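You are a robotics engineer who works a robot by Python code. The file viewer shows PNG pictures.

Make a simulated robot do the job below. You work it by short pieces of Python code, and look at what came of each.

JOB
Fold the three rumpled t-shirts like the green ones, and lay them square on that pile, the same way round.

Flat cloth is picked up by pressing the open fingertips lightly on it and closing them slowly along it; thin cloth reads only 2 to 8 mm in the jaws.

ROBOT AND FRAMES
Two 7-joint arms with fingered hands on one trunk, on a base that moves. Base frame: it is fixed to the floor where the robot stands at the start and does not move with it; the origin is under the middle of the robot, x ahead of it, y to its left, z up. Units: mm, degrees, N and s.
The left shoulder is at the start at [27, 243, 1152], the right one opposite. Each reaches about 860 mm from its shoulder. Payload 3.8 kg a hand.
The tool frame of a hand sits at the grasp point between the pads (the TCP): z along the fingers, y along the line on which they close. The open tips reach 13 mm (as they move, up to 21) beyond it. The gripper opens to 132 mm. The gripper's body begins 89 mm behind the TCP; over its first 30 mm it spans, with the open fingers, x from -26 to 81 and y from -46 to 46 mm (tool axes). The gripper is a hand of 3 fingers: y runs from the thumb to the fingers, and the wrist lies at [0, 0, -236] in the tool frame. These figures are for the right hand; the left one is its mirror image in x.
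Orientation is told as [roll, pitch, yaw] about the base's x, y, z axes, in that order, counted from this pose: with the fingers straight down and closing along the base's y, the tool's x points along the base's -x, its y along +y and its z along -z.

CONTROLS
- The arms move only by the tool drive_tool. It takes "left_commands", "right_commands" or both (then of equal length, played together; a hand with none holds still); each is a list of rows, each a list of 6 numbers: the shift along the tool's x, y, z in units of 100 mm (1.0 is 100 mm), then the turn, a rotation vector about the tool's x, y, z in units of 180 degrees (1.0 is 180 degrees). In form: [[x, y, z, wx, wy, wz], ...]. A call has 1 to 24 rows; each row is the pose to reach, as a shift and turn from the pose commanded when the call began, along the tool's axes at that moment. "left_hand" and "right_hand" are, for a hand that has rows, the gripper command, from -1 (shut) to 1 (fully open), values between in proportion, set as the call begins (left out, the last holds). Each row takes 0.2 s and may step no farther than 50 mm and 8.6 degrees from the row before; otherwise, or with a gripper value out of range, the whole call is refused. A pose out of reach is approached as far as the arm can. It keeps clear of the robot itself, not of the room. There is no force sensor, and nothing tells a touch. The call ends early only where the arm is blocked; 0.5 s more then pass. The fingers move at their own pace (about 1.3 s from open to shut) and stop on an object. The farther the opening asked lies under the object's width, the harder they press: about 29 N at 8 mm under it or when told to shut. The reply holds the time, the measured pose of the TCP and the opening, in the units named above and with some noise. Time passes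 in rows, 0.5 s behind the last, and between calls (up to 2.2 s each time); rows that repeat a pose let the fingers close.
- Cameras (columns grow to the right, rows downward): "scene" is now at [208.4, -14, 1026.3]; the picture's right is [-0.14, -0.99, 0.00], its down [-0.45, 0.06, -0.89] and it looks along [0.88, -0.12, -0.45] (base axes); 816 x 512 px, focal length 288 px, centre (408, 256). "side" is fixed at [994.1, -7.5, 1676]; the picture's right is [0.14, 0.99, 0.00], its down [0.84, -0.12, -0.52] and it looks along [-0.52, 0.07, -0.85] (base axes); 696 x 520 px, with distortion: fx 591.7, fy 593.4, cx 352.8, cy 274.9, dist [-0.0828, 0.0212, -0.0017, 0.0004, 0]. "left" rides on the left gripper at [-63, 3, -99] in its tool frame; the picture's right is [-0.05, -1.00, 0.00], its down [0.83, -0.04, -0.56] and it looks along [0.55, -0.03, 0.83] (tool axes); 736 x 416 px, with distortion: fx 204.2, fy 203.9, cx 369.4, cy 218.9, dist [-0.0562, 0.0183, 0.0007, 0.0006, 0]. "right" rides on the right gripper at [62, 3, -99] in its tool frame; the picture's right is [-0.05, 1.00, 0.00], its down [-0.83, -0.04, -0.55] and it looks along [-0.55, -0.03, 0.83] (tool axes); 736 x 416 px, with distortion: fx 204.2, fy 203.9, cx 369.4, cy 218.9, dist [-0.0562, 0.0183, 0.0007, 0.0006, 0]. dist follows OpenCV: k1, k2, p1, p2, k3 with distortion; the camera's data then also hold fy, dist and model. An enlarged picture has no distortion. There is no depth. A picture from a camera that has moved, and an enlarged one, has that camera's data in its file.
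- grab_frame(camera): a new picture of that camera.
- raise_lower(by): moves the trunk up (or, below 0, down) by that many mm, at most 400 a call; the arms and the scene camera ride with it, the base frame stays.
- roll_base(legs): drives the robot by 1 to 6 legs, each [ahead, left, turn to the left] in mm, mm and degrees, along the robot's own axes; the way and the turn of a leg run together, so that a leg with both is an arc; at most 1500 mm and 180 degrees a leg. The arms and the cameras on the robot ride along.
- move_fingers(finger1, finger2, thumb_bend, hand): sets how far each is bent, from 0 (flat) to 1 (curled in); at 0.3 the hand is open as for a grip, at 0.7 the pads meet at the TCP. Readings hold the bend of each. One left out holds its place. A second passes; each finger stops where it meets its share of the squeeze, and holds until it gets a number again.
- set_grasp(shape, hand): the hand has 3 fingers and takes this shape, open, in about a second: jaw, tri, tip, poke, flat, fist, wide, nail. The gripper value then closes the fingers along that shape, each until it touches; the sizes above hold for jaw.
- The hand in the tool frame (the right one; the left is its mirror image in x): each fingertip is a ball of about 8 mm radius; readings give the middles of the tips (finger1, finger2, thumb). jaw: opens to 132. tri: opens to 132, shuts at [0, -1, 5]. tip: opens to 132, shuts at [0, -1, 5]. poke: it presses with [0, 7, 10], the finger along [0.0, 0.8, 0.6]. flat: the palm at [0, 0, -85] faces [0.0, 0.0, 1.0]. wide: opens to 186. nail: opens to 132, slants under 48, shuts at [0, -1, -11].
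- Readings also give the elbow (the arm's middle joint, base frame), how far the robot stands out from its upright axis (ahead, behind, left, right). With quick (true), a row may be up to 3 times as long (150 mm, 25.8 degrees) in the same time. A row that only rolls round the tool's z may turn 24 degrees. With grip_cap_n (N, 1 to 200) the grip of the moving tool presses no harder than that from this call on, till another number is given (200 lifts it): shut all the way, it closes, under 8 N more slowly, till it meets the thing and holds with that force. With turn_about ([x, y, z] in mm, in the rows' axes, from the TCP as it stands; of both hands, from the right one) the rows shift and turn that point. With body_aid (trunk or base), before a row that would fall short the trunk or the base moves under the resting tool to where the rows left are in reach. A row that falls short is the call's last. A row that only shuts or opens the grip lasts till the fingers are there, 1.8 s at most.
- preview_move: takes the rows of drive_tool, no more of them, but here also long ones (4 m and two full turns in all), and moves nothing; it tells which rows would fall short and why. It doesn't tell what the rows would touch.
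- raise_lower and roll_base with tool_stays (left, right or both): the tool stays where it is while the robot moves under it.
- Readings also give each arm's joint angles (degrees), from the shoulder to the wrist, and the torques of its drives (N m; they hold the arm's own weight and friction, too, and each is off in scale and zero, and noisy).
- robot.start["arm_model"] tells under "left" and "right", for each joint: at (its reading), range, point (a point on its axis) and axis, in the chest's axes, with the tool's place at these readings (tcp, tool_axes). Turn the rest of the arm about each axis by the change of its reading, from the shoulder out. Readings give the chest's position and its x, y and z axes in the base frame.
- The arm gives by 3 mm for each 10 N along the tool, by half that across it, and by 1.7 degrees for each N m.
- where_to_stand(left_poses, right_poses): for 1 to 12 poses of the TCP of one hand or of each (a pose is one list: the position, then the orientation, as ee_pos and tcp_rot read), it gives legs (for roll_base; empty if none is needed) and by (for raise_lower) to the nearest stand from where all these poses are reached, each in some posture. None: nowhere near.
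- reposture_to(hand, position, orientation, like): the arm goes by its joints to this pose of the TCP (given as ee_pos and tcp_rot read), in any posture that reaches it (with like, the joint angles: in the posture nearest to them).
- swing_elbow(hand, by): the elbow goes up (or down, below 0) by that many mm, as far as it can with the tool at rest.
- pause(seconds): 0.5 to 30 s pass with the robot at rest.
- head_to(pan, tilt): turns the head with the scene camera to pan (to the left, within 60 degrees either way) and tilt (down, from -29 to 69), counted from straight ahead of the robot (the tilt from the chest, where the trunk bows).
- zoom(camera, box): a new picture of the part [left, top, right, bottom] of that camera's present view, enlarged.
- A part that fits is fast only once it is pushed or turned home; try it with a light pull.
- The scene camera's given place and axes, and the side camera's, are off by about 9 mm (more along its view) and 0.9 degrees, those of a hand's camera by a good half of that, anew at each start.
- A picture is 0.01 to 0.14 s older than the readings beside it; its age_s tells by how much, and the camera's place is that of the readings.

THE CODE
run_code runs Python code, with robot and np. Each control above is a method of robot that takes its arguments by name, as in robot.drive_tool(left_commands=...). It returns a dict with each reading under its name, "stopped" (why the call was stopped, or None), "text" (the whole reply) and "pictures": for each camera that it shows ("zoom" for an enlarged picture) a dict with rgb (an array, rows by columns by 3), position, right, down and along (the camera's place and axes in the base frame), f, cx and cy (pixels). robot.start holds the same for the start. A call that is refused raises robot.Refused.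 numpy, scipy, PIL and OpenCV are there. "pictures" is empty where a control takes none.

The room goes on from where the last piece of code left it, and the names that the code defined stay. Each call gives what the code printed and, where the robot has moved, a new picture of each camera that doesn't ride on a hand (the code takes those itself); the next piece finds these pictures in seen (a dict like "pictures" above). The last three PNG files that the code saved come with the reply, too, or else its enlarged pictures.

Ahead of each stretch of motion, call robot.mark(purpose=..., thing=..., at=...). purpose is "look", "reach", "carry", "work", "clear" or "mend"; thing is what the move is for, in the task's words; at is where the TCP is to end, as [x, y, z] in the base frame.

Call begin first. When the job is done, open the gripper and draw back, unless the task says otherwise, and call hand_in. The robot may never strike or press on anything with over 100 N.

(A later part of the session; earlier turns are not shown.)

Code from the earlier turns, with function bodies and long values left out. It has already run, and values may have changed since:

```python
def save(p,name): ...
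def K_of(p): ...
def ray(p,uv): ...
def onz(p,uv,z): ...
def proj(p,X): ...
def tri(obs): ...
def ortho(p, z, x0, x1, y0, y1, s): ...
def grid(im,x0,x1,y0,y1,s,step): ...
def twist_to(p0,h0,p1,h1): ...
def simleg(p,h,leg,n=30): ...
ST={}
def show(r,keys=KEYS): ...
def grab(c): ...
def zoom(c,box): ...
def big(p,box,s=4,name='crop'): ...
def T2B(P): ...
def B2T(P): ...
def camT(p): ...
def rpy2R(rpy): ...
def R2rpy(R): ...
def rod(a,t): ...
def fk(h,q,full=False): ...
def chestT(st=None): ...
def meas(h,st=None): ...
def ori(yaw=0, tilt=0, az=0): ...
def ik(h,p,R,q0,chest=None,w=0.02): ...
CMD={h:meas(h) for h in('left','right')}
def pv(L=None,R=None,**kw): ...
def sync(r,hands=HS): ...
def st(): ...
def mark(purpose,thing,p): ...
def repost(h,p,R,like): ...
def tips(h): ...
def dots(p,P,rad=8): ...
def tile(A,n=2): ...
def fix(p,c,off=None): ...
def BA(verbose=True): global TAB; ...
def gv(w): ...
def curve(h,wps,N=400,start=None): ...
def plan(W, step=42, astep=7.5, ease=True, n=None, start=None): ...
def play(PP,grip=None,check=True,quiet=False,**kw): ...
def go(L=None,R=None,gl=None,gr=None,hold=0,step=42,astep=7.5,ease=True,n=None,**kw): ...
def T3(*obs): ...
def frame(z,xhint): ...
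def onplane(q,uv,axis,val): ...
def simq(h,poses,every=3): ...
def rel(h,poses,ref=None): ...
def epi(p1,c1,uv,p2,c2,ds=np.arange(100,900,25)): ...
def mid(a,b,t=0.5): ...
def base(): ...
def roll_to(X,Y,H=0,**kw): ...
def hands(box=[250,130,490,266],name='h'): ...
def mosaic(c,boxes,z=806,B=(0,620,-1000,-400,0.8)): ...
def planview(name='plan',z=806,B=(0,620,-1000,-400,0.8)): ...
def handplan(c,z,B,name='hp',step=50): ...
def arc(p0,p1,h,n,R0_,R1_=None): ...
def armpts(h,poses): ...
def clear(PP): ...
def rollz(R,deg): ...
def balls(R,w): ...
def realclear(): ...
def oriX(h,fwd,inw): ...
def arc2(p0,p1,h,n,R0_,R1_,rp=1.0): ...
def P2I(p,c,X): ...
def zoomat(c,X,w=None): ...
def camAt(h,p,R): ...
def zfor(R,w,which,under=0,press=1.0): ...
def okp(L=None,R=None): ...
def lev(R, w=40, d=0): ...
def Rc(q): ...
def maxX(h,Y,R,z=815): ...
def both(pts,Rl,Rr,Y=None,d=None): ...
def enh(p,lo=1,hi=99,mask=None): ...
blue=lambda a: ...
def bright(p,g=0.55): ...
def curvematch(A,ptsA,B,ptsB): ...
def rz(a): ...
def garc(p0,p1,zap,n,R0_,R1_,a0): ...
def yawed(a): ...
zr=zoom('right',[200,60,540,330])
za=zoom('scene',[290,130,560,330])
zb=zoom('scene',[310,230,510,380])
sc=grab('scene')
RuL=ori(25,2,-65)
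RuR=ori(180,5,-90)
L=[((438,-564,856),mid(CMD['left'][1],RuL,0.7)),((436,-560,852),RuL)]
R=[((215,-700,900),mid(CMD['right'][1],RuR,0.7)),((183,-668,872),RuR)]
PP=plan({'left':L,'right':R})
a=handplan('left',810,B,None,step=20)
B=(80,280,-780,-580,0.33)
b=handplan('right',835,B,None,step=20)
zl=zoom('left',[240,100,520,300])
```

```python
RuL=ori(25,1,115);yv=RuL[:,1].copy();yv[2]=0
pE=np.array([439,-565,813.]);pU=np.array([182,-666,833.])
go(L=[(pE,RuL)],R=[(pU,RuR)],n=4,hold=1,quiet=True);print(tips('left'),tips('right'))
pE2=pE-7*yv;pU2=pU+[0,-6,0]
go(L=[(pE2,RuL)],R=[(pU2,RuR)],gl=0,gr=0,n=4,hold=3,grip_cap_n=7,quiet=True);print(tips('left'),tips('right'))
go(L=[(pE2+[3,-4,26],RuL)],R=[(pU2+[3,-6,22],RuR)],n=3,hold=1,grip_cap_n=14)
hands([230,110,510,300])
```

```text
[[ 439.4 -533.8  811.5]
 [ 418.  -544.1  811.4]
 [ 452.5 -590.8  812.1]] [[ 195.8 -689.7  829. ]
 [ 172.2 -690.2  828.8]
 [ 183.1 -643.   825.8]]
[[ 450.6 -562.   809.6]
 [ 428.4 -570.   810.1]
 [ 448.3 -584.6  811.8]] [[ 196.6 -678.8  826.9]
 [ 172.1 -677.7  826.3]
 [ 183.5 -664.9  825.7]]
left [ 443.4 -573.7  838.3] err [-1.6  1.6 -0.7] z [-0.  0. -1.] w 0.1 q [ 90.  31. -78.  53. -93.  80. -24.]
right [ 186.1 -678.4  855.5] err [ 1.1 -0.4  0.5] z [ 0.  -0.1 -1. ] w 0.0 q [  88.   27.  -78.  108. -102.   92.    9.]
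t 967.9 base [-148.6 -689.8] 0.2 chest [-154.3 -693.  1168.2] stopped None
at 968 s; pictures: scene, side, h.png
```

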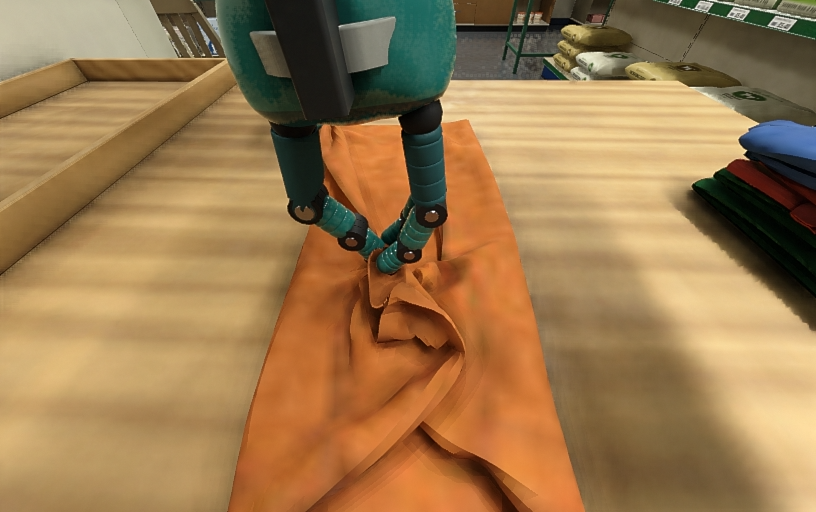

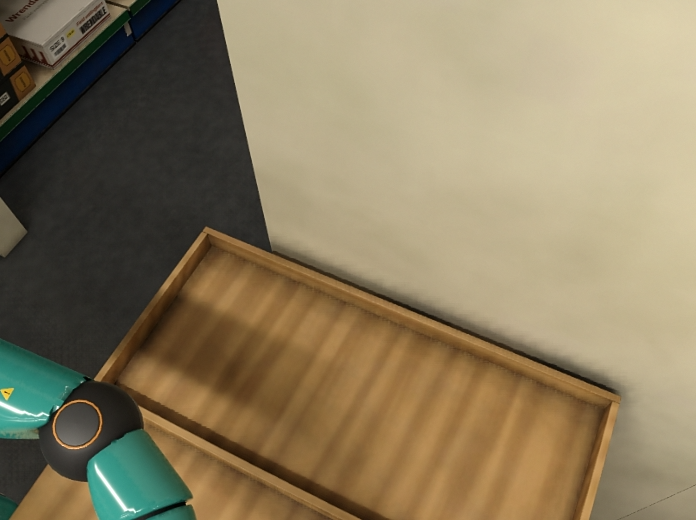

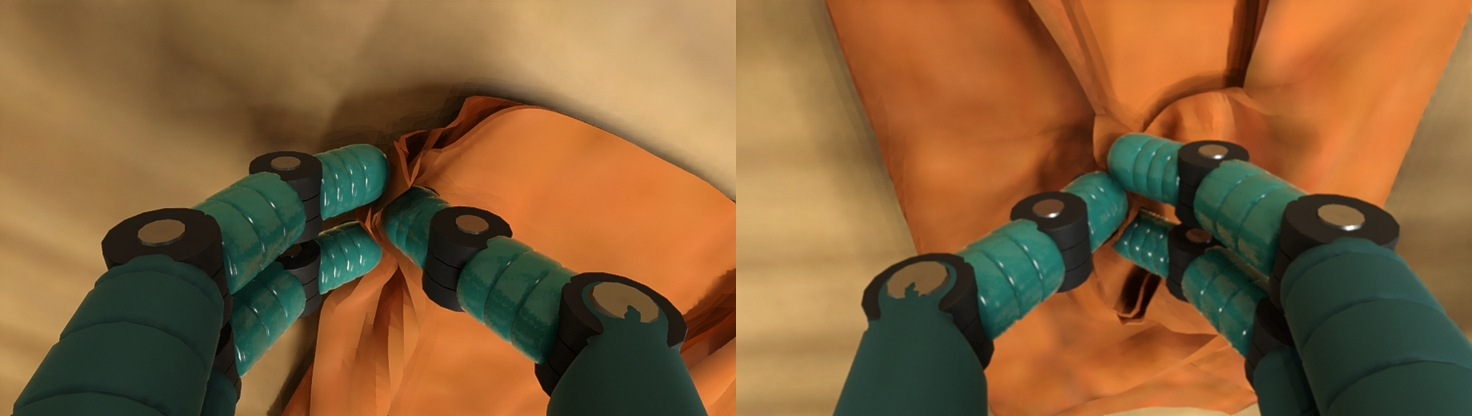

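```python
RuL2=ori(0,6,-90);RuR2=ori(172,8,-90)
go(L=[((455,-590,848),mid(RuL,RuL2,0.4)),((467,-610,843),mid(RuL,RuL2,0.8)),((470,-618,832),RuL2)],R=[((195,-696,868),RuR),((207,-716,862),mid(RuR,RuR2)),((212,-724,843),RuR2)],step=13,hold=1)
B=(300,540,-740,-520,0.4);a=handplan('left',812,B,None,step=20)
B=(60,300,-800,-580,0.4);b=handplan('right',830,B,None,step=20)
save({'rgb':np.hstack([a,b])},'hp')
hands([230,110,510,300])
```

```text
left [ 470.1 -619.1  832. ] err [ 0.1 -1.1  0. ] z [-0.  -0.1 -1. ] w 0.1 q [ 90.  21. -74.  35. -89.  77. -59.]
right [ 212.4 -724.1  841.9] err [ 0.4 -0.1 -1.1] z [ 0.  -0.1 -1. ] w 0.0 q [  86.   33.  -79.  108. -103.   92.   11.]
t 970.1 base [-148.6 -689.8] 0.2 chest [-154.4 -692.9 1168.2] stopped None
at 970 s; pictures: scene, side, hp.png, h.png
```

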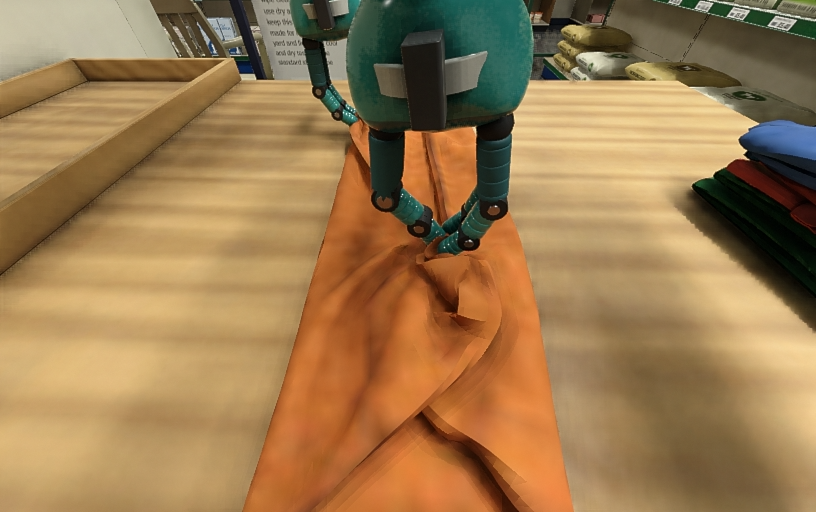

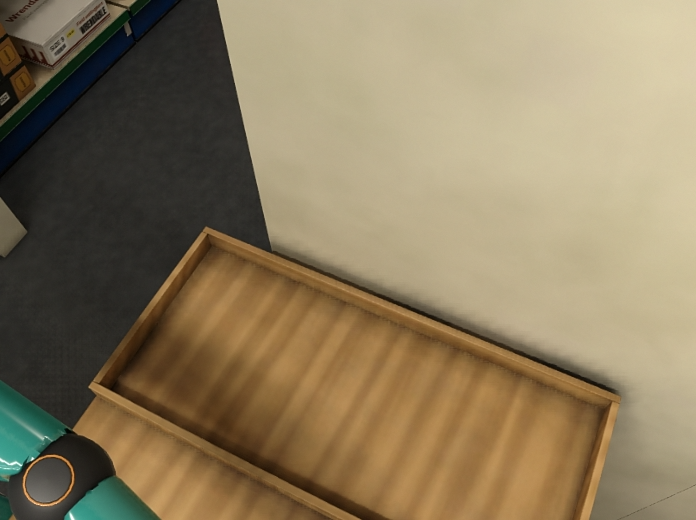

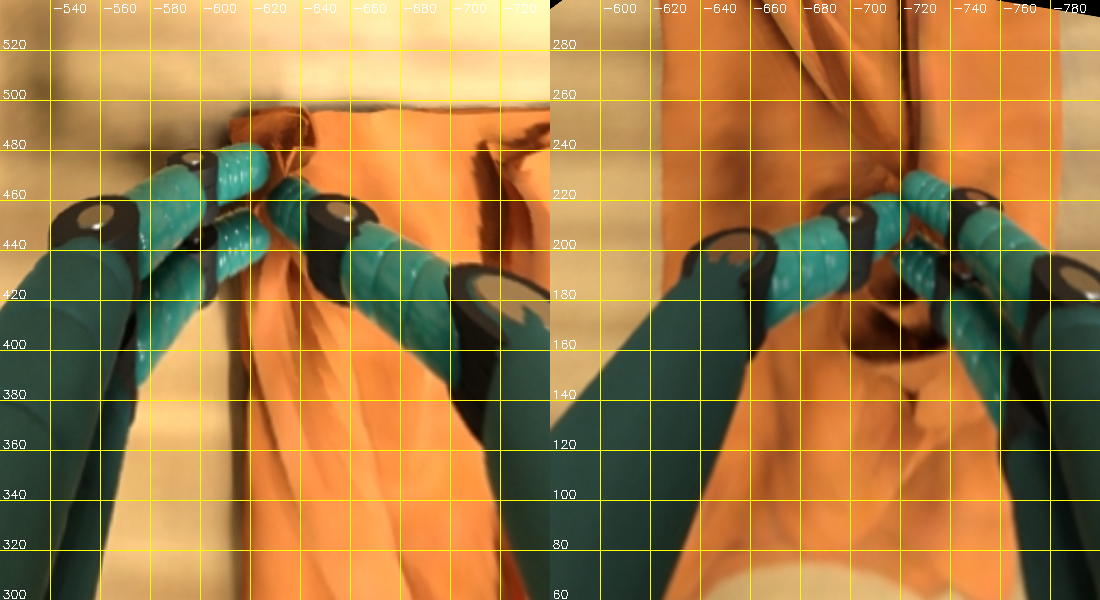

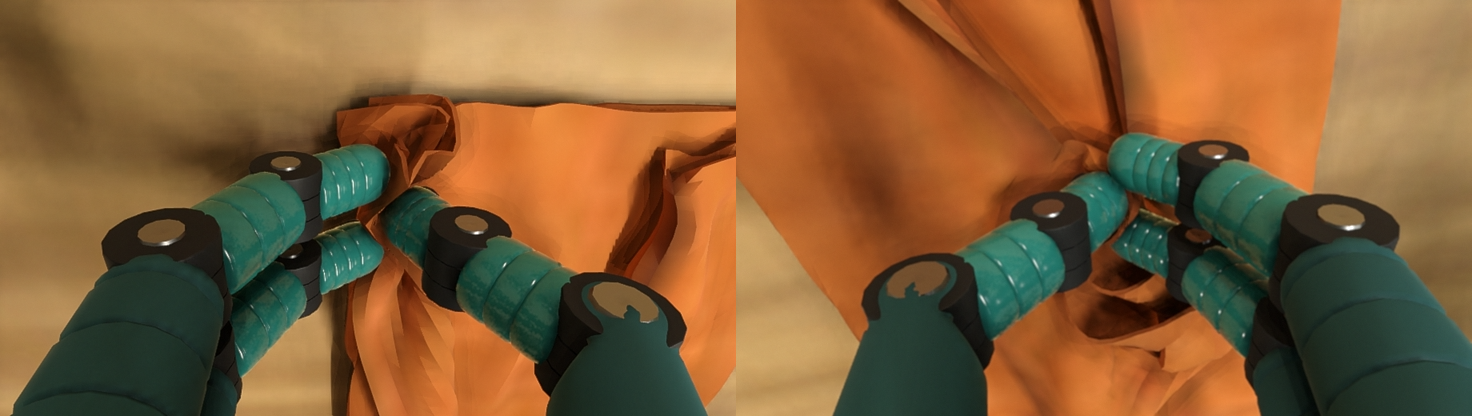

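```python
L=[((469,-600,848),RuL2),((467,-570,848),RuL2),((466,-562,836),RuL2),((467,-580,832),RuL2),((469,-598,829),RuL2)]
R=[((208,-672,884),RuR2),((203,-605,892),RuR2),((202,-590,872),RuR2),((203,-632,858),RuR2),((204,-670,842),RuR2)]
PP=plan({'left':L,'right':R},step=20);clear(PP)
go(L=L,R=R,step=20,hold=1)
B=(300,540,-740,-520,0.4);a=handplan('left',812,B,None,step=20)
B=(60,300,-800,-560,0.4);b=handplan('right',812,B,None,step=20)
save({'rgb':np.hstack([a,b])},'hp')
planview('plan',z=812,B=(40,540,-860,-460,0.65))
```

```text
arm axis distance [201, 195, 188, 179, 169, 160, 151, 143, 137, 146, 156, 166, 174, 178]
left [ 468.7 -598.5  828.5] err [-0.3 -0.5 -0.5] z [-0.  -0.1 -1. ] w 0.1 q [ 89.  24. -74.  38. -89.  77. -59.]
right [ 204.5 -670.5  841.9] err [ 0.5 -0.5 -0.1] z [ 0.  -0.1 -1. ] w 0.0 q [  89.   24.  -80.  101. -102.   92.   14.]
t 973.6 base [-148.6 -689.8] 0.2 chest [-154.3 -692.7 1168.2] stopped None
at 974 s; pictures: scene, side, hp.png, plan.png
```

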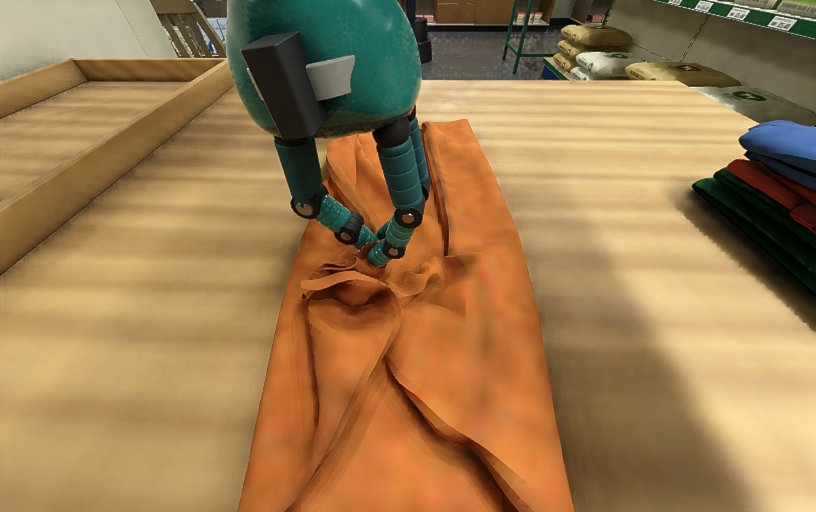

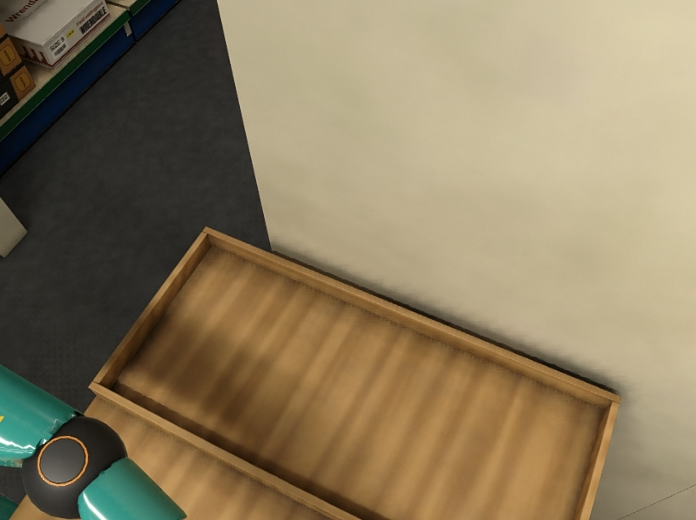

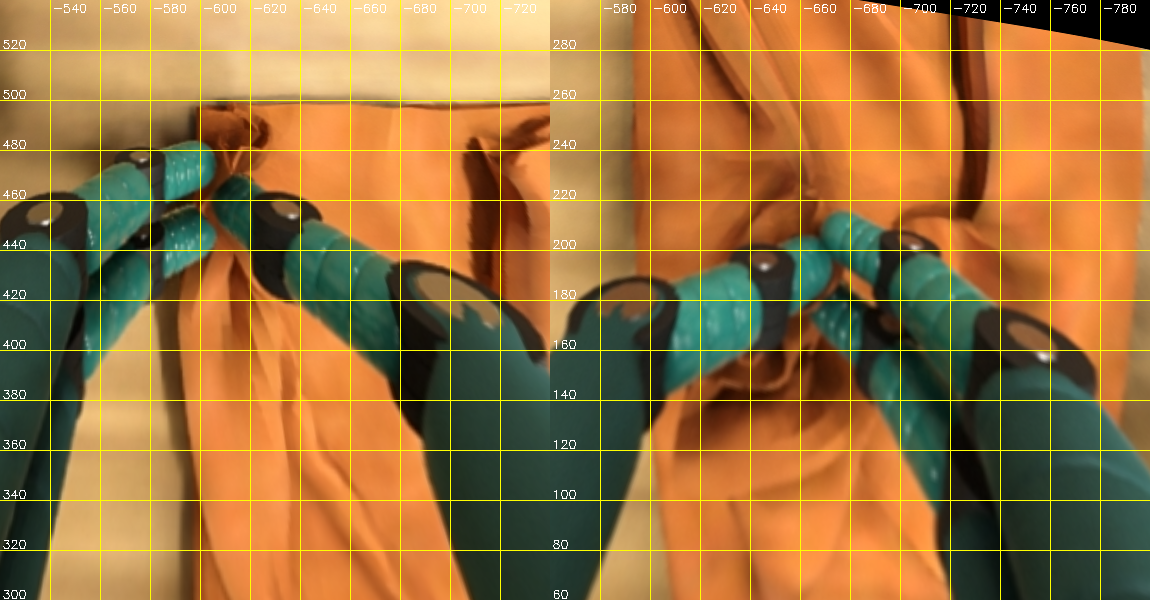

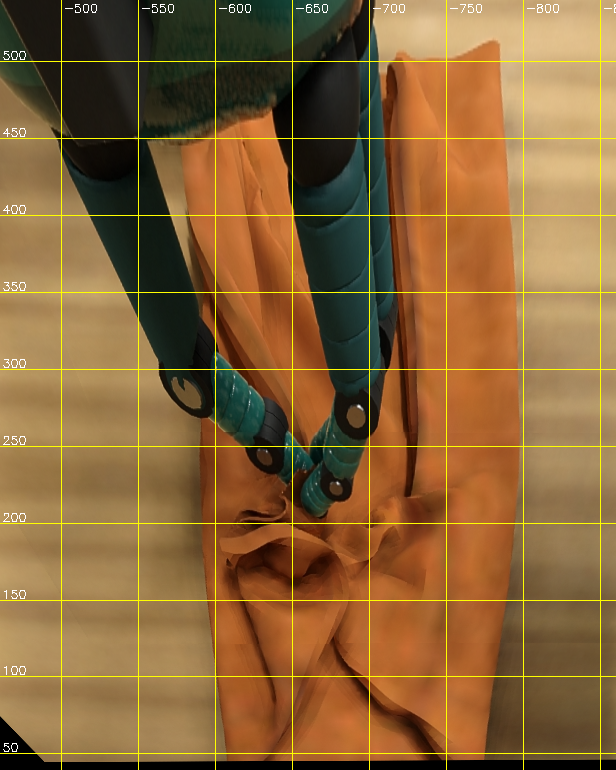

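```python
RuL3=ori(0,11,-90);b3=balls(RuL3,40);print(b3)
fm=b3[:2].mean(0)
go(L=[(np.array([469,-592,824.])-fm,RuL3)],R=[((204,-670,845),RuR2)],gl=40,gr=24,n=4,quiet=True)
L=[(np.array(p)-fm,RuL3) for p in [(468,-615,823.),(467,-645,821.),(466,-675,819.),(462,-685,855.)]]
R=[((203,-670,865),RuR2),((198,-672,885),RuR2),((190,-676,897),RuR2),((182,-680,900),RuR2)]
go(L=L,R=R,step=16,hold=1)
B=(280,540,-800,-540,0.43);a=handplan('left',815,B,None,step=20)
B=(40,300,-820,-560,0.43);b=handplan('right',830,B,None,step=20)
save({'rgb':np.hstack([a,b])},'hp')
zb=zoom('scene',[250,240,550,440]);save(zb,'zb')
```

```text
[[-12.   26.5 -10.3]
 [ 12.   26.5 -10.3]
 [  0.  -29.2   1.6]]
Traceback (most recent call last):
  File "code321", line 6, in <module>
    go(L=L,R=R,step=16,hold=1)
    ~~^^^^^^^^^^^^^^^^^^^^^^^^
  File "code18", line 53, in go
    return play(PP,g,**kw)
  File "code18", line 30, in play
    if 'fall short' in t: raise RuntimeError(t)
                          ^^^^^^^^^^^^^^^^^^^^^
RuntimeError: left hand would fall short: row 6 (row 6: the arm is stretched; short by 3.0 mm and 0.0 degrees; another posture of the arm reaches the last pose; with body_aid the robot looks for a place from which the rows are in reach)
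left fingertips at the last pose, as now bent (base frame): [[1184.0, -164.0, 854.0], [1171.0, -184.0, 853.0], [1224.0, -205.0, 866.0]]
right fingertips at the last pose, as now bent (base frame): [[1042.0, -409.0, 897.0], [1026.0, -427.0, 897.0], [1004.0, -390.0, 892.0]]
at 975 s; pictures: scene, side
```

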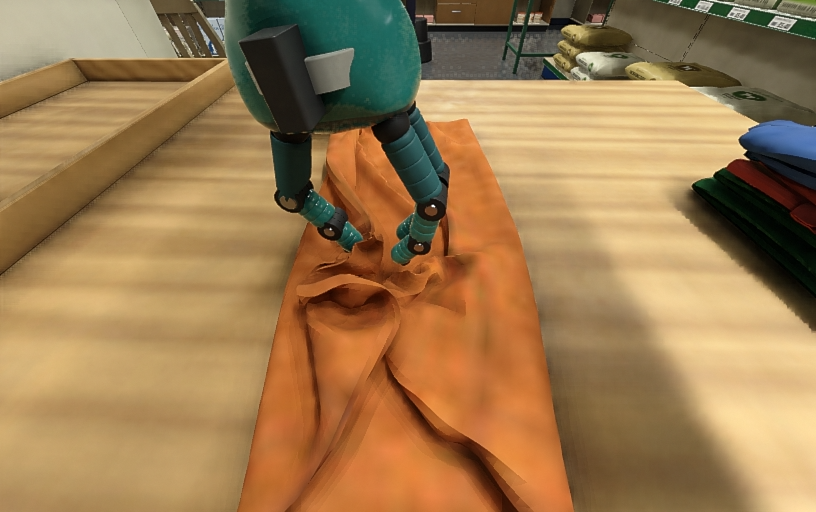

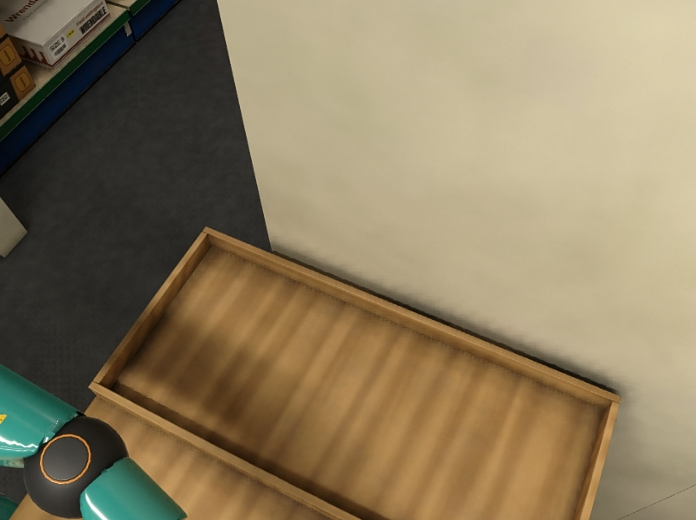

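```python
RuL4=ori(0,17,-70);b4=balls(RuL4,40);print(b4)
fm4=b4[:2].mean(0);fm4[2]=b4[:2,2].min()+0.5
RuL35=mid(RuL3,RuL4);b35=balls(RuL35,40);fm35=b35[:2].mean(0);fm35[2]=b35[:2,2].min()+0.5
L=[(np.array((467,-615,823.))-fm35,RuL35)]+[(np.array(p)-fm4,RuL4) for p in [(465,-645,820.5),(463,-675,818.5),(455,-683,855.)]]
go(L=L,R=R,step=16,hold=1)
B=(280,540,-800,-540,0.43);a=handplan('left',815,B,None,step=20)
B=(40,300,-820,-560,0.43);b=handplan('right',830,B,None,step=20)
save({'rgb':np.hstack([a,b])},'hp')
zb=zoom('scene',[250,240,550,440]);save(zb,'zb')
```

```text
[[-11.   25.4 -13.7]
 [ 12.8  25.7 -11.3]
 [ -0.  -29.    4.1]]
left [ 454.9 -708.4  867.3] err [ 0.8  0.1 -0.9] z [ 0.1 -0.3 -1. ] w 40.0 q [ 91.  24. -72.  52. -90.  69. -45.]
right [ 182.1 -681.8  898.8] err [ 0.1 -1.8 -1.2] z [ 0.  -0.1 -1. ] w 25.1 q [ 93.  27. -75. 109. -96.  97.  19.]
t 977.1 base [-148.6 -689.8] 0.2 chest [-154.3 -693.  1168.2] stopped None
at 977 s; pictures: scene, side, hp.png, zb.png
```

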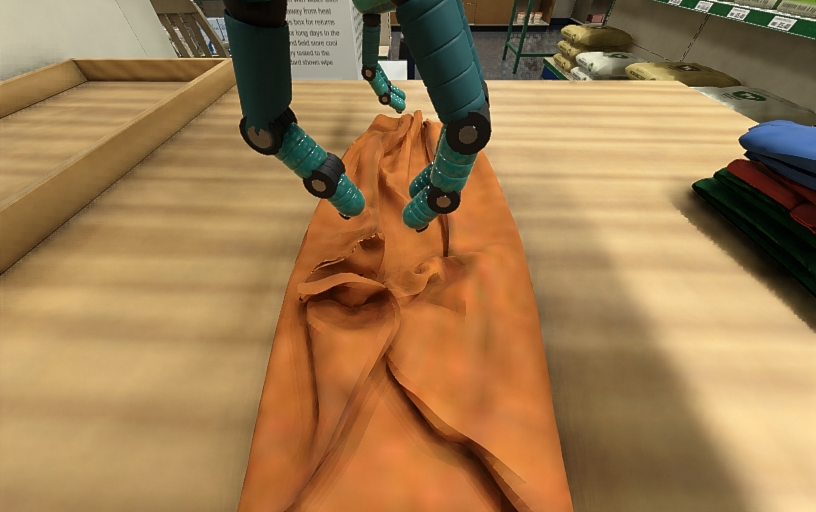

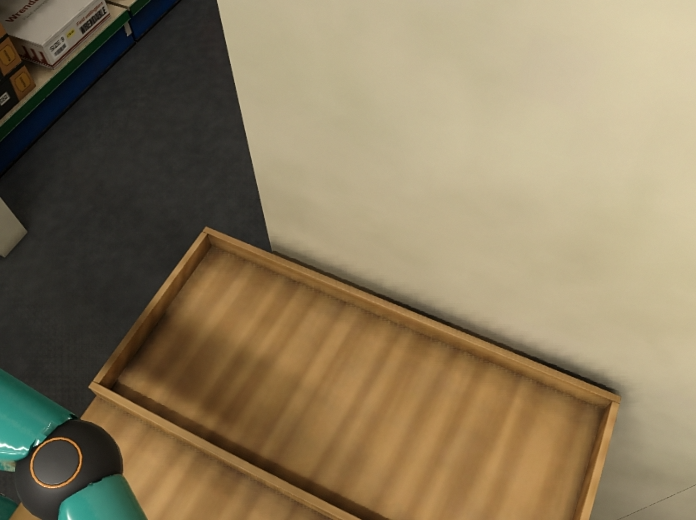

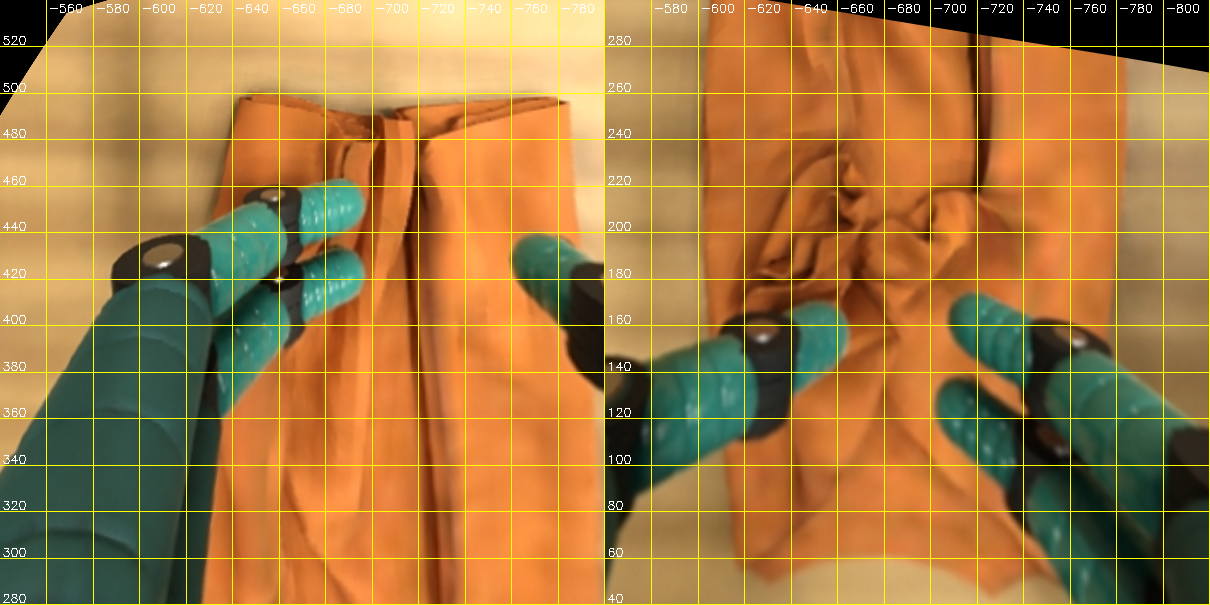

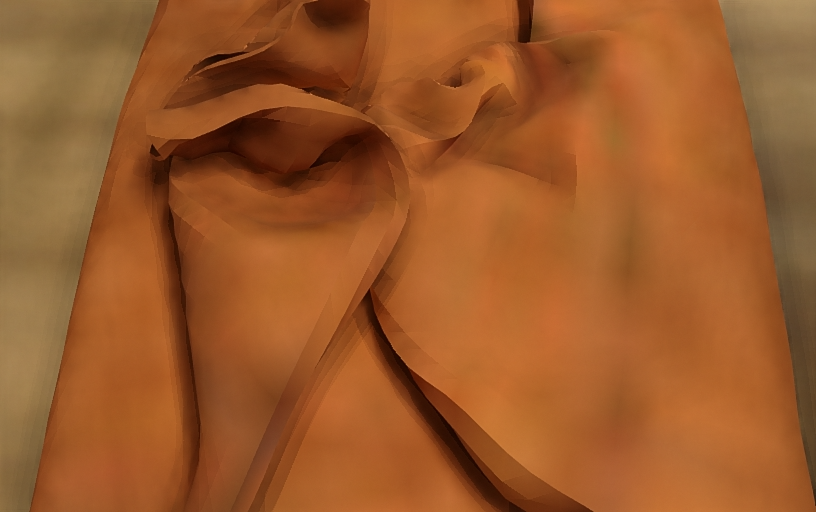

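```python
st()
```

```text
left [ 454.9 -708.4  867.3] err [ 0.8  0.1 -0.9] z [ 0.1 -0.3 -1. ] w 40.0 q [ 91.  24. -72.  52. -90.  69. -45.]
right [ 182.1 -681.8  898.8] err [ 0.1 -1.8 -1.2] z [ 0.  -0.1 -1. ] w 25.1 q [ 93.  27. -75. 109. -96.  97.  19.]
t 977.1 base [-148.6 -689.8] 0.2 chest [-154.3 -693.  1168.2] stopped None
at 977 s; pictures: none, as the robot has not moved
```

```python
a=zoomat('side',(250,-690,810),w=200);save(a,'a')
planview('plan',808,B=(-30,560,-900,-480,0.6))
b=grab('left');save(b,'b')
```

```text
at 977 s; pictures: a.png, plan.png, b.png
```

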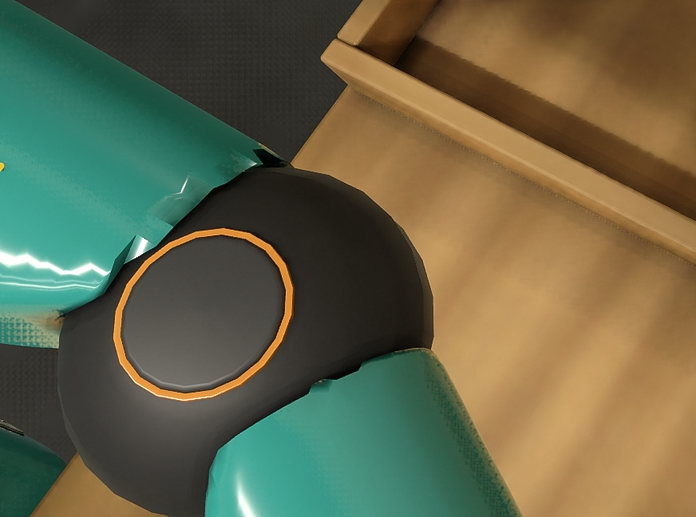

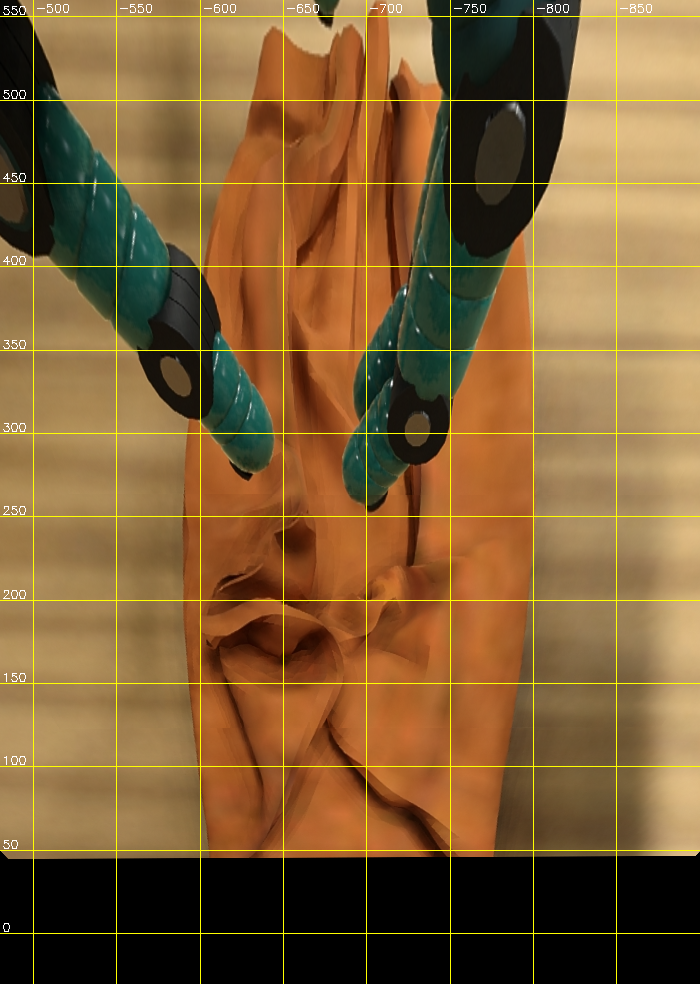

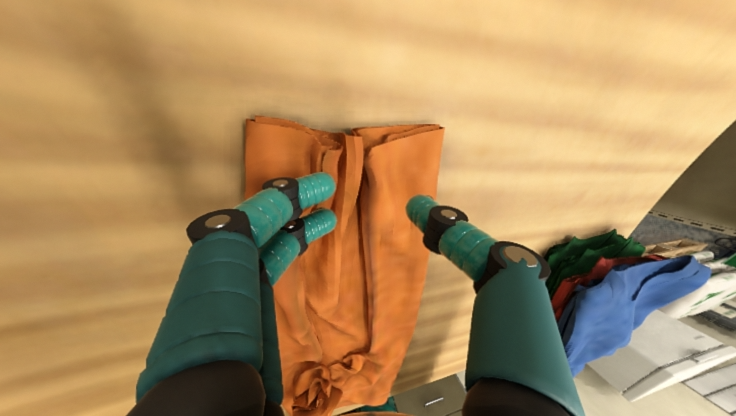

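```python
handplan('left',808,(200,540,-840,-540,0.4),'hp',25)
b=zoom('left',[200,80,500,250]);save(b,'b')
handplan('right',812,(-30,330,-840,-540,0.4),'hp2',25)
```

```text
at 977 s; pictures: hp.png, b.png, hp2.png
```

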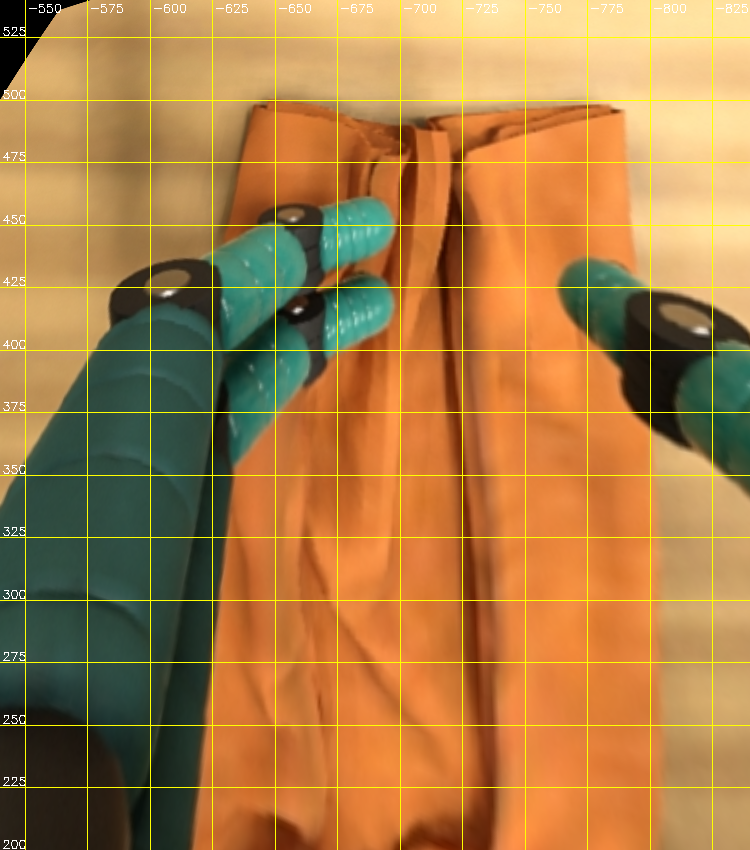

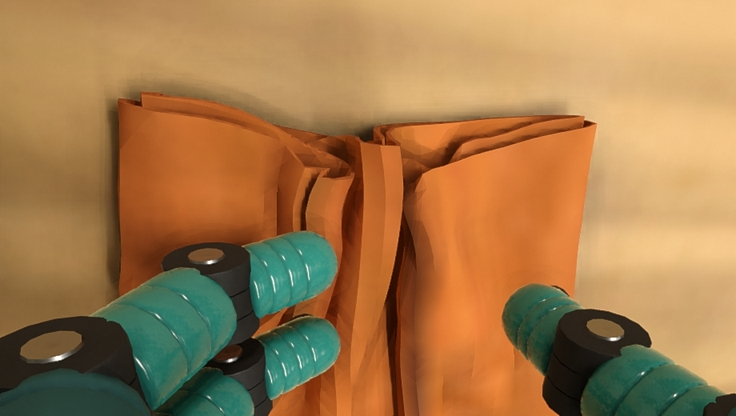

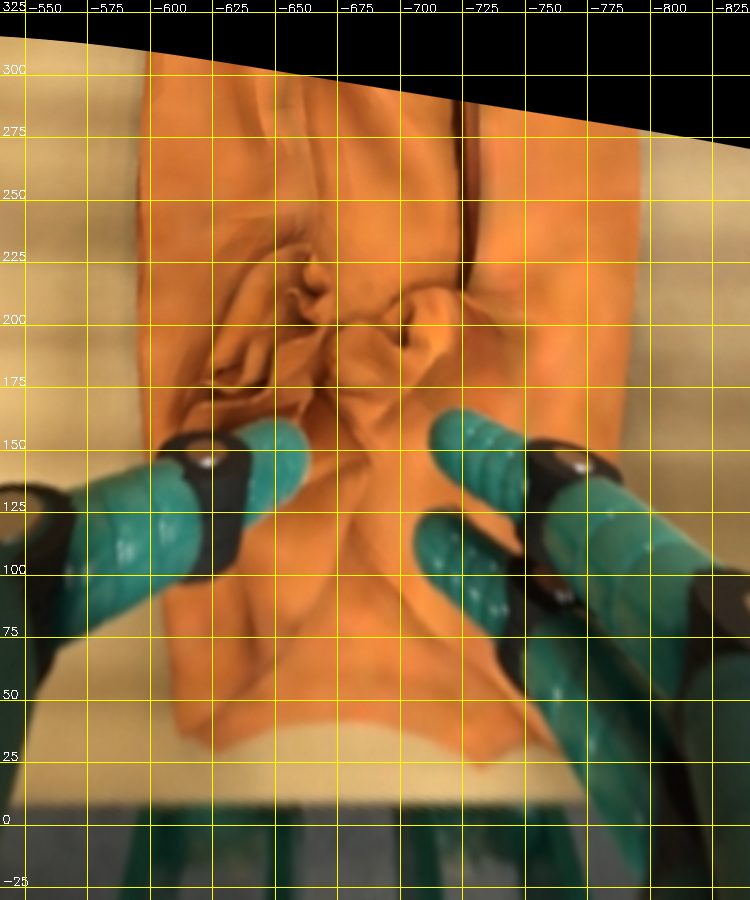

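```python
print(tips('left'));print(tips('right'))
print({k:v for k,v in ST.items() if 'tip' in k})
```

```text
[[ 468.2 -682.3  856.8]
 [ 444.4 -683.3  854.2]
 [ 454.8 -737.5  871.5]]
[[ 191.2 -704.3  896.6]
 [ 167.2 -700.8  896.7]
 [ 184.5 -662.6  892.1]]
{'left_fingertips': [[-12.6, 28.1, 4.3], [11.4, 27.6, 4.7], [0.2, -29.1, 3.9]], 'right_fingertips': [[12.0, 20.5, 5.3], [-12.2, 20.4, 4.6], [-0.5, -20.1, 4.0]]}
at 977 s; pictures: none, as the robot has not moved
```

```python
a=zoomat('right',(170,-665,820),w=260);save(a,'a')
b=zoomat('scene',(160,-670,820),w=300);save(b,'b')
PA,PB=a,b
```

```text
at 977 s; pictures: a.png, b.png
```

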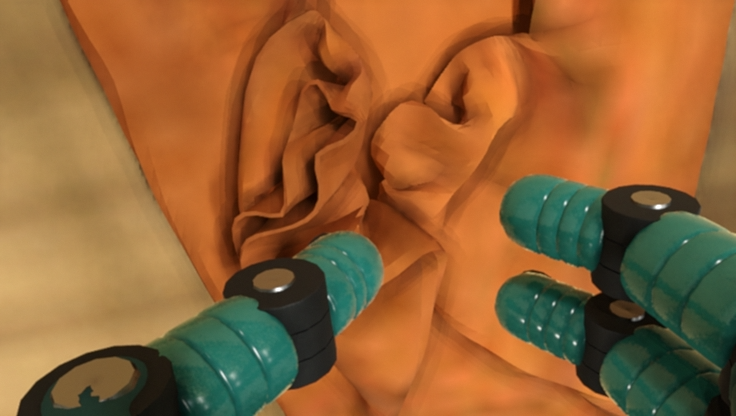

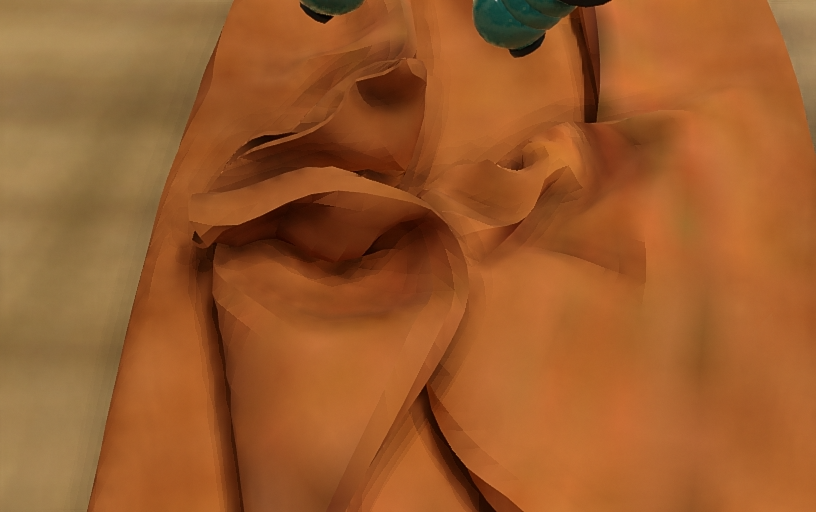

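```python
w=64
Ra=lev(ori(81,14,10),w,0);Rb=lev(ori(90,14,10),w,0)
print(balls(Ra,w),balls(Rb,w))
ta=np.array([476,-659,814.0]);tb=np.array([476,-614,814.0])
pa=ta-balls(Ra,w)[2];pb=tb-balls(Rb,w)[2]
print(pa,pb,pa+balls(Ra,w),pb+balls(Rb,w))
pv(L=[(pa+[0,0,30],Ra),(pa,Ra),(pb,Rb)])
```

```text
[[-34.9  19.5 -12.9]
 [-18.8  36.7  -8.2]
 [ 29.7 -28.4   1.9]] [[-37.4  13.5 -13.7]
 [-24.1  33.1  -9.6]
 [ 33.7 -23.5   3.1]]
[ 446.3 -630.6  812.1] [ 442.3 -590.5  810.9] [[ 411.3 -611.   799.2]
 [ 427.4 -593.9  803.9]
 [ 476.  -659.   814. ]] [[ 404.9 -577.   797.1]
 [ 418.2 -557.4  801.2]
 [ 476.  -614.   814. ]]
every row is in reach
at 977 s; pictures: scene, side
```

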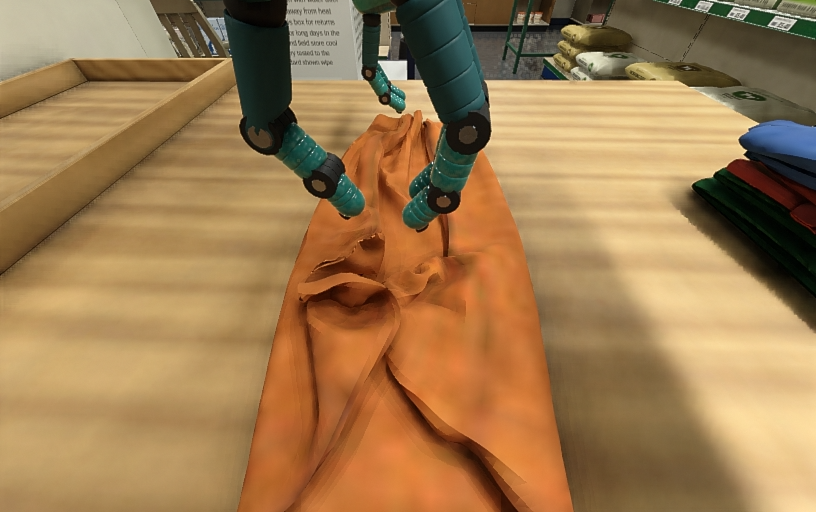

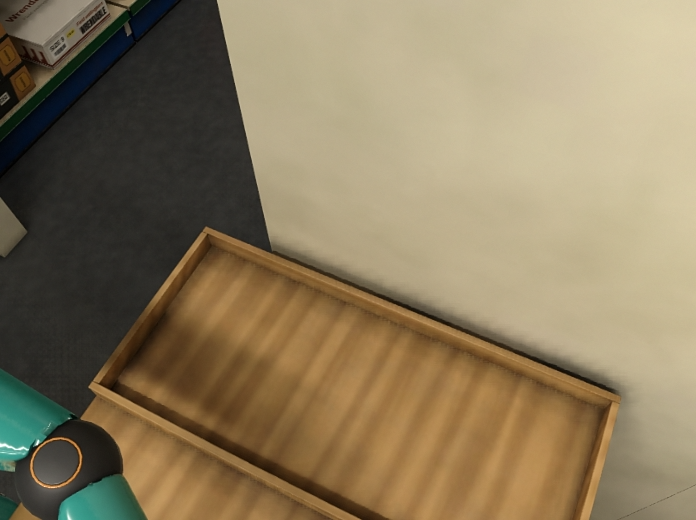

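```python
w=64
Ra=ori(83,0,0);Rb=ori(90,0,0)
ta=np.array([476,-659,814.0]);tb=np.array([476,-614,814.0])
pa=ta-balls(Ra,w)[2];pb=tb-balls(Rb,w)[2]
print(pa,pb,pa+balls(Ra,w),pb+balls(Rb,w))
pv(L=[(pa+[0,0,30],Ra),(pa,Ra),(pb,Rb)])
mark('mend','orange t-shirt: pull the rucked left hem flat',pb)
go(L=[(pa+[5,-15,55],mid(CMD['left'][1],Ra,0.7)),(pa+[0,0,22],Ra)],gl=w,astep=8)
print(tips('left'))
handplan('left',810,(300,540,-820,-540,0.4),'hp',25)
```

```text
[ 435.3 -654.   818. ] [ 435. -614.  818.] [[ 394.1 -661.   813. ]
 [ 397.1 -637.2  813. ]
 [ 476.  -659.   814. ]] [[ 395. -626.  813.]
 [ 395. -602.  813.]
 [ 476. -614.  814.]]
every row is in reach
left [ 436.7 -654.   837.3] err [ 1.4 -0.  -2.7] z [ 0.  0. -1.] w 63.5 q [ 92.  21. -78.  47. -93.  80.  38.]
right [ 182.2 -681.8  898.9] err [ 0.2 -1.8 -1.1] z [ 0.  -0.1 -1. ] w 25.1 q [ 93.  27. -75. 109. -96.  97.  19.]
t 980.5 base [-148.6 -689.8] 0.2 chest [-154.3 -692.8 1168.2] stopped None
[[ 398.8 -637.3  832.2]
 [ 394.5 -660.7  832.4]
 [ 476.8 -658.9  833.1]]
at 981 s; pictures: scene, side, hp.png
```

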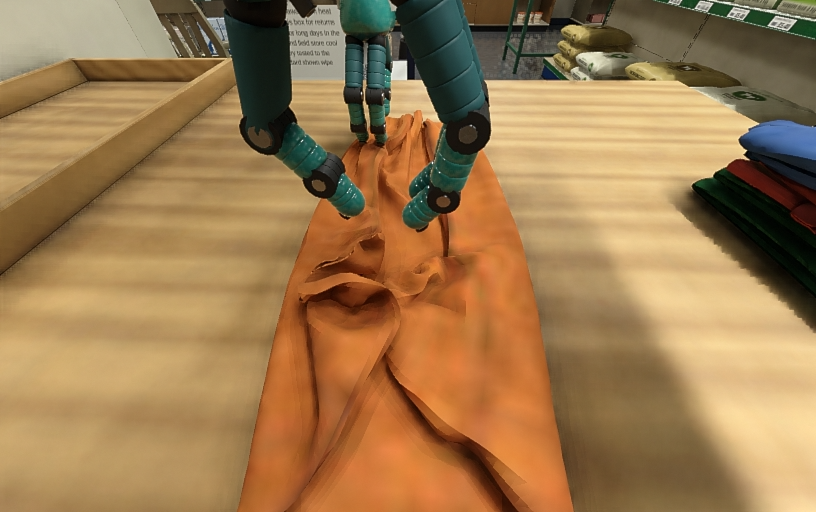

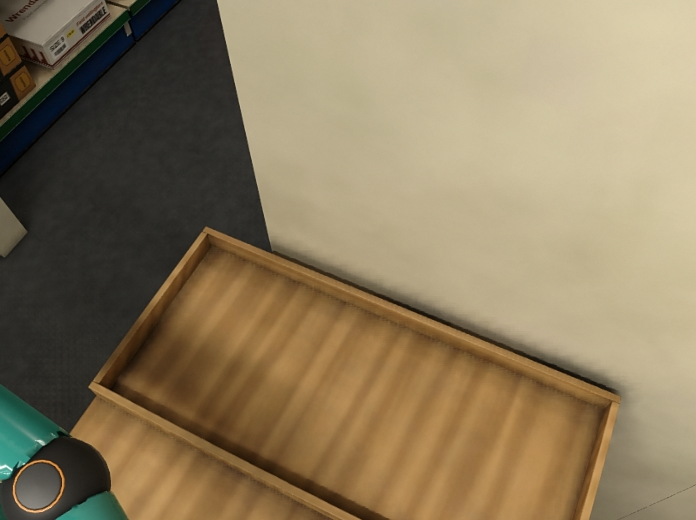

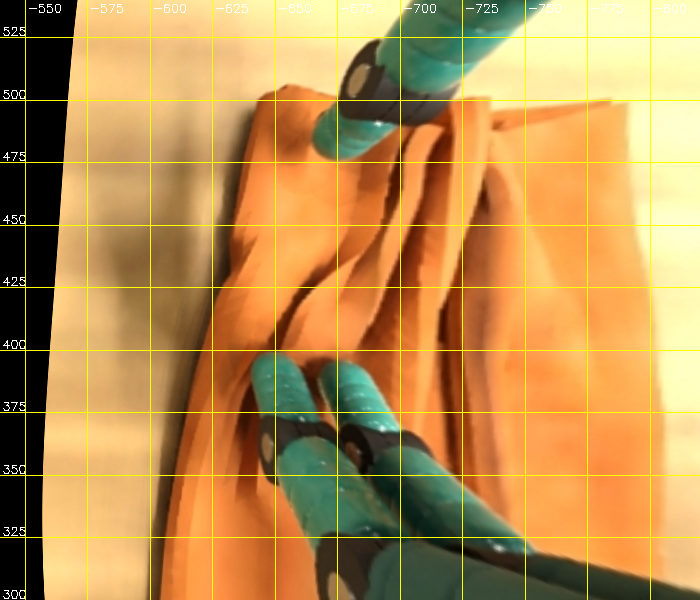

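```python
go(L=[(pa+[0,0,0.5],Ra)],n=3,quiet=True);print(tips('left'))
go(L=[(pb+[0,0,0.5],Rb)],n=6,quiet=True);print(tips('left'))
handplan('left',810,(300,540,-820,-540,0.4),'hp',25)
```

```text
[[ 397.3 -637.8  814. ]
 [ 393.  -661.2  814.2]
 [ 475.3 -659.4  814.8]]
[[ 395.  -602.1  814.2]
 [ 393.6 -625.8  814.5]
 [ 477.  -613.8  815.1]]
at 983 s; pictures: scene, side, hp.png
```

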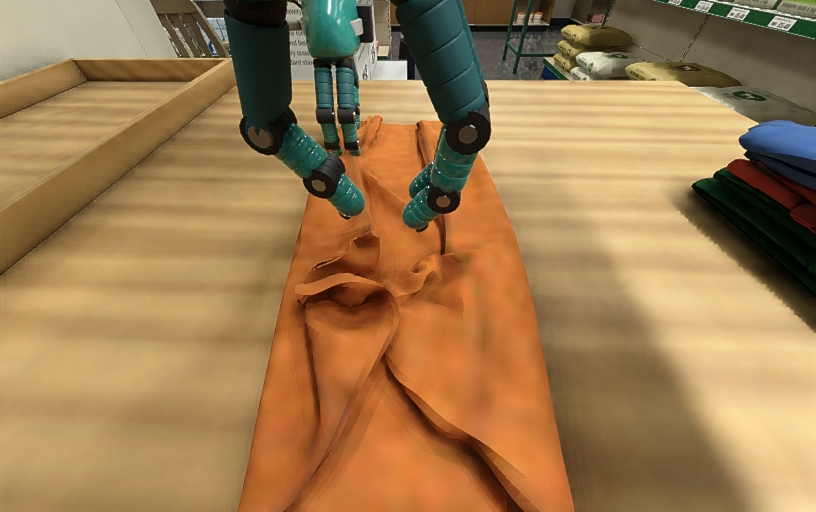

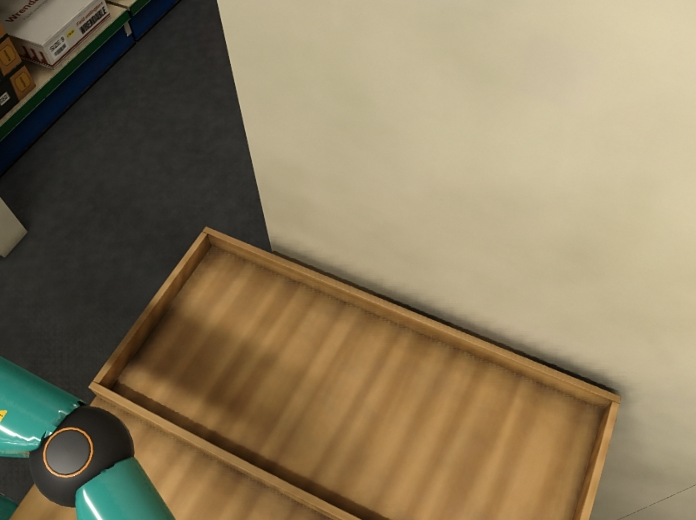

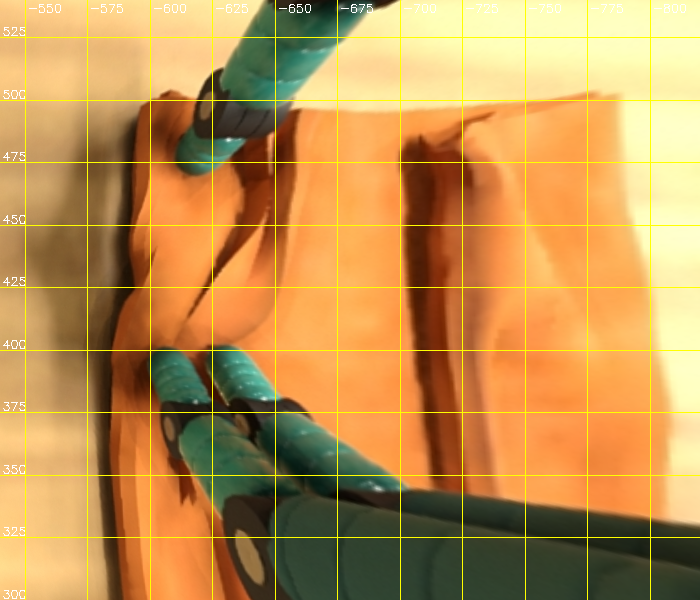

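```python
mark('clear','orange t-shirt',pb+[0,10,75])
go(L=[(pb+[0,0,25],Rb),(pb+[0,10,75],Rb)],quiet=True)
handplan('left',810,(0,540,-840,-540,0.55),'hp',25)
PL=zoomat('left',(170,-665,820),w=200);save(PL,'a')
b=zoomat('left',(430,-690,810),w=330);save(b,'b')
```

```text
at 984 s; pictures: scene, side, hp.png, a.png, b.png
```

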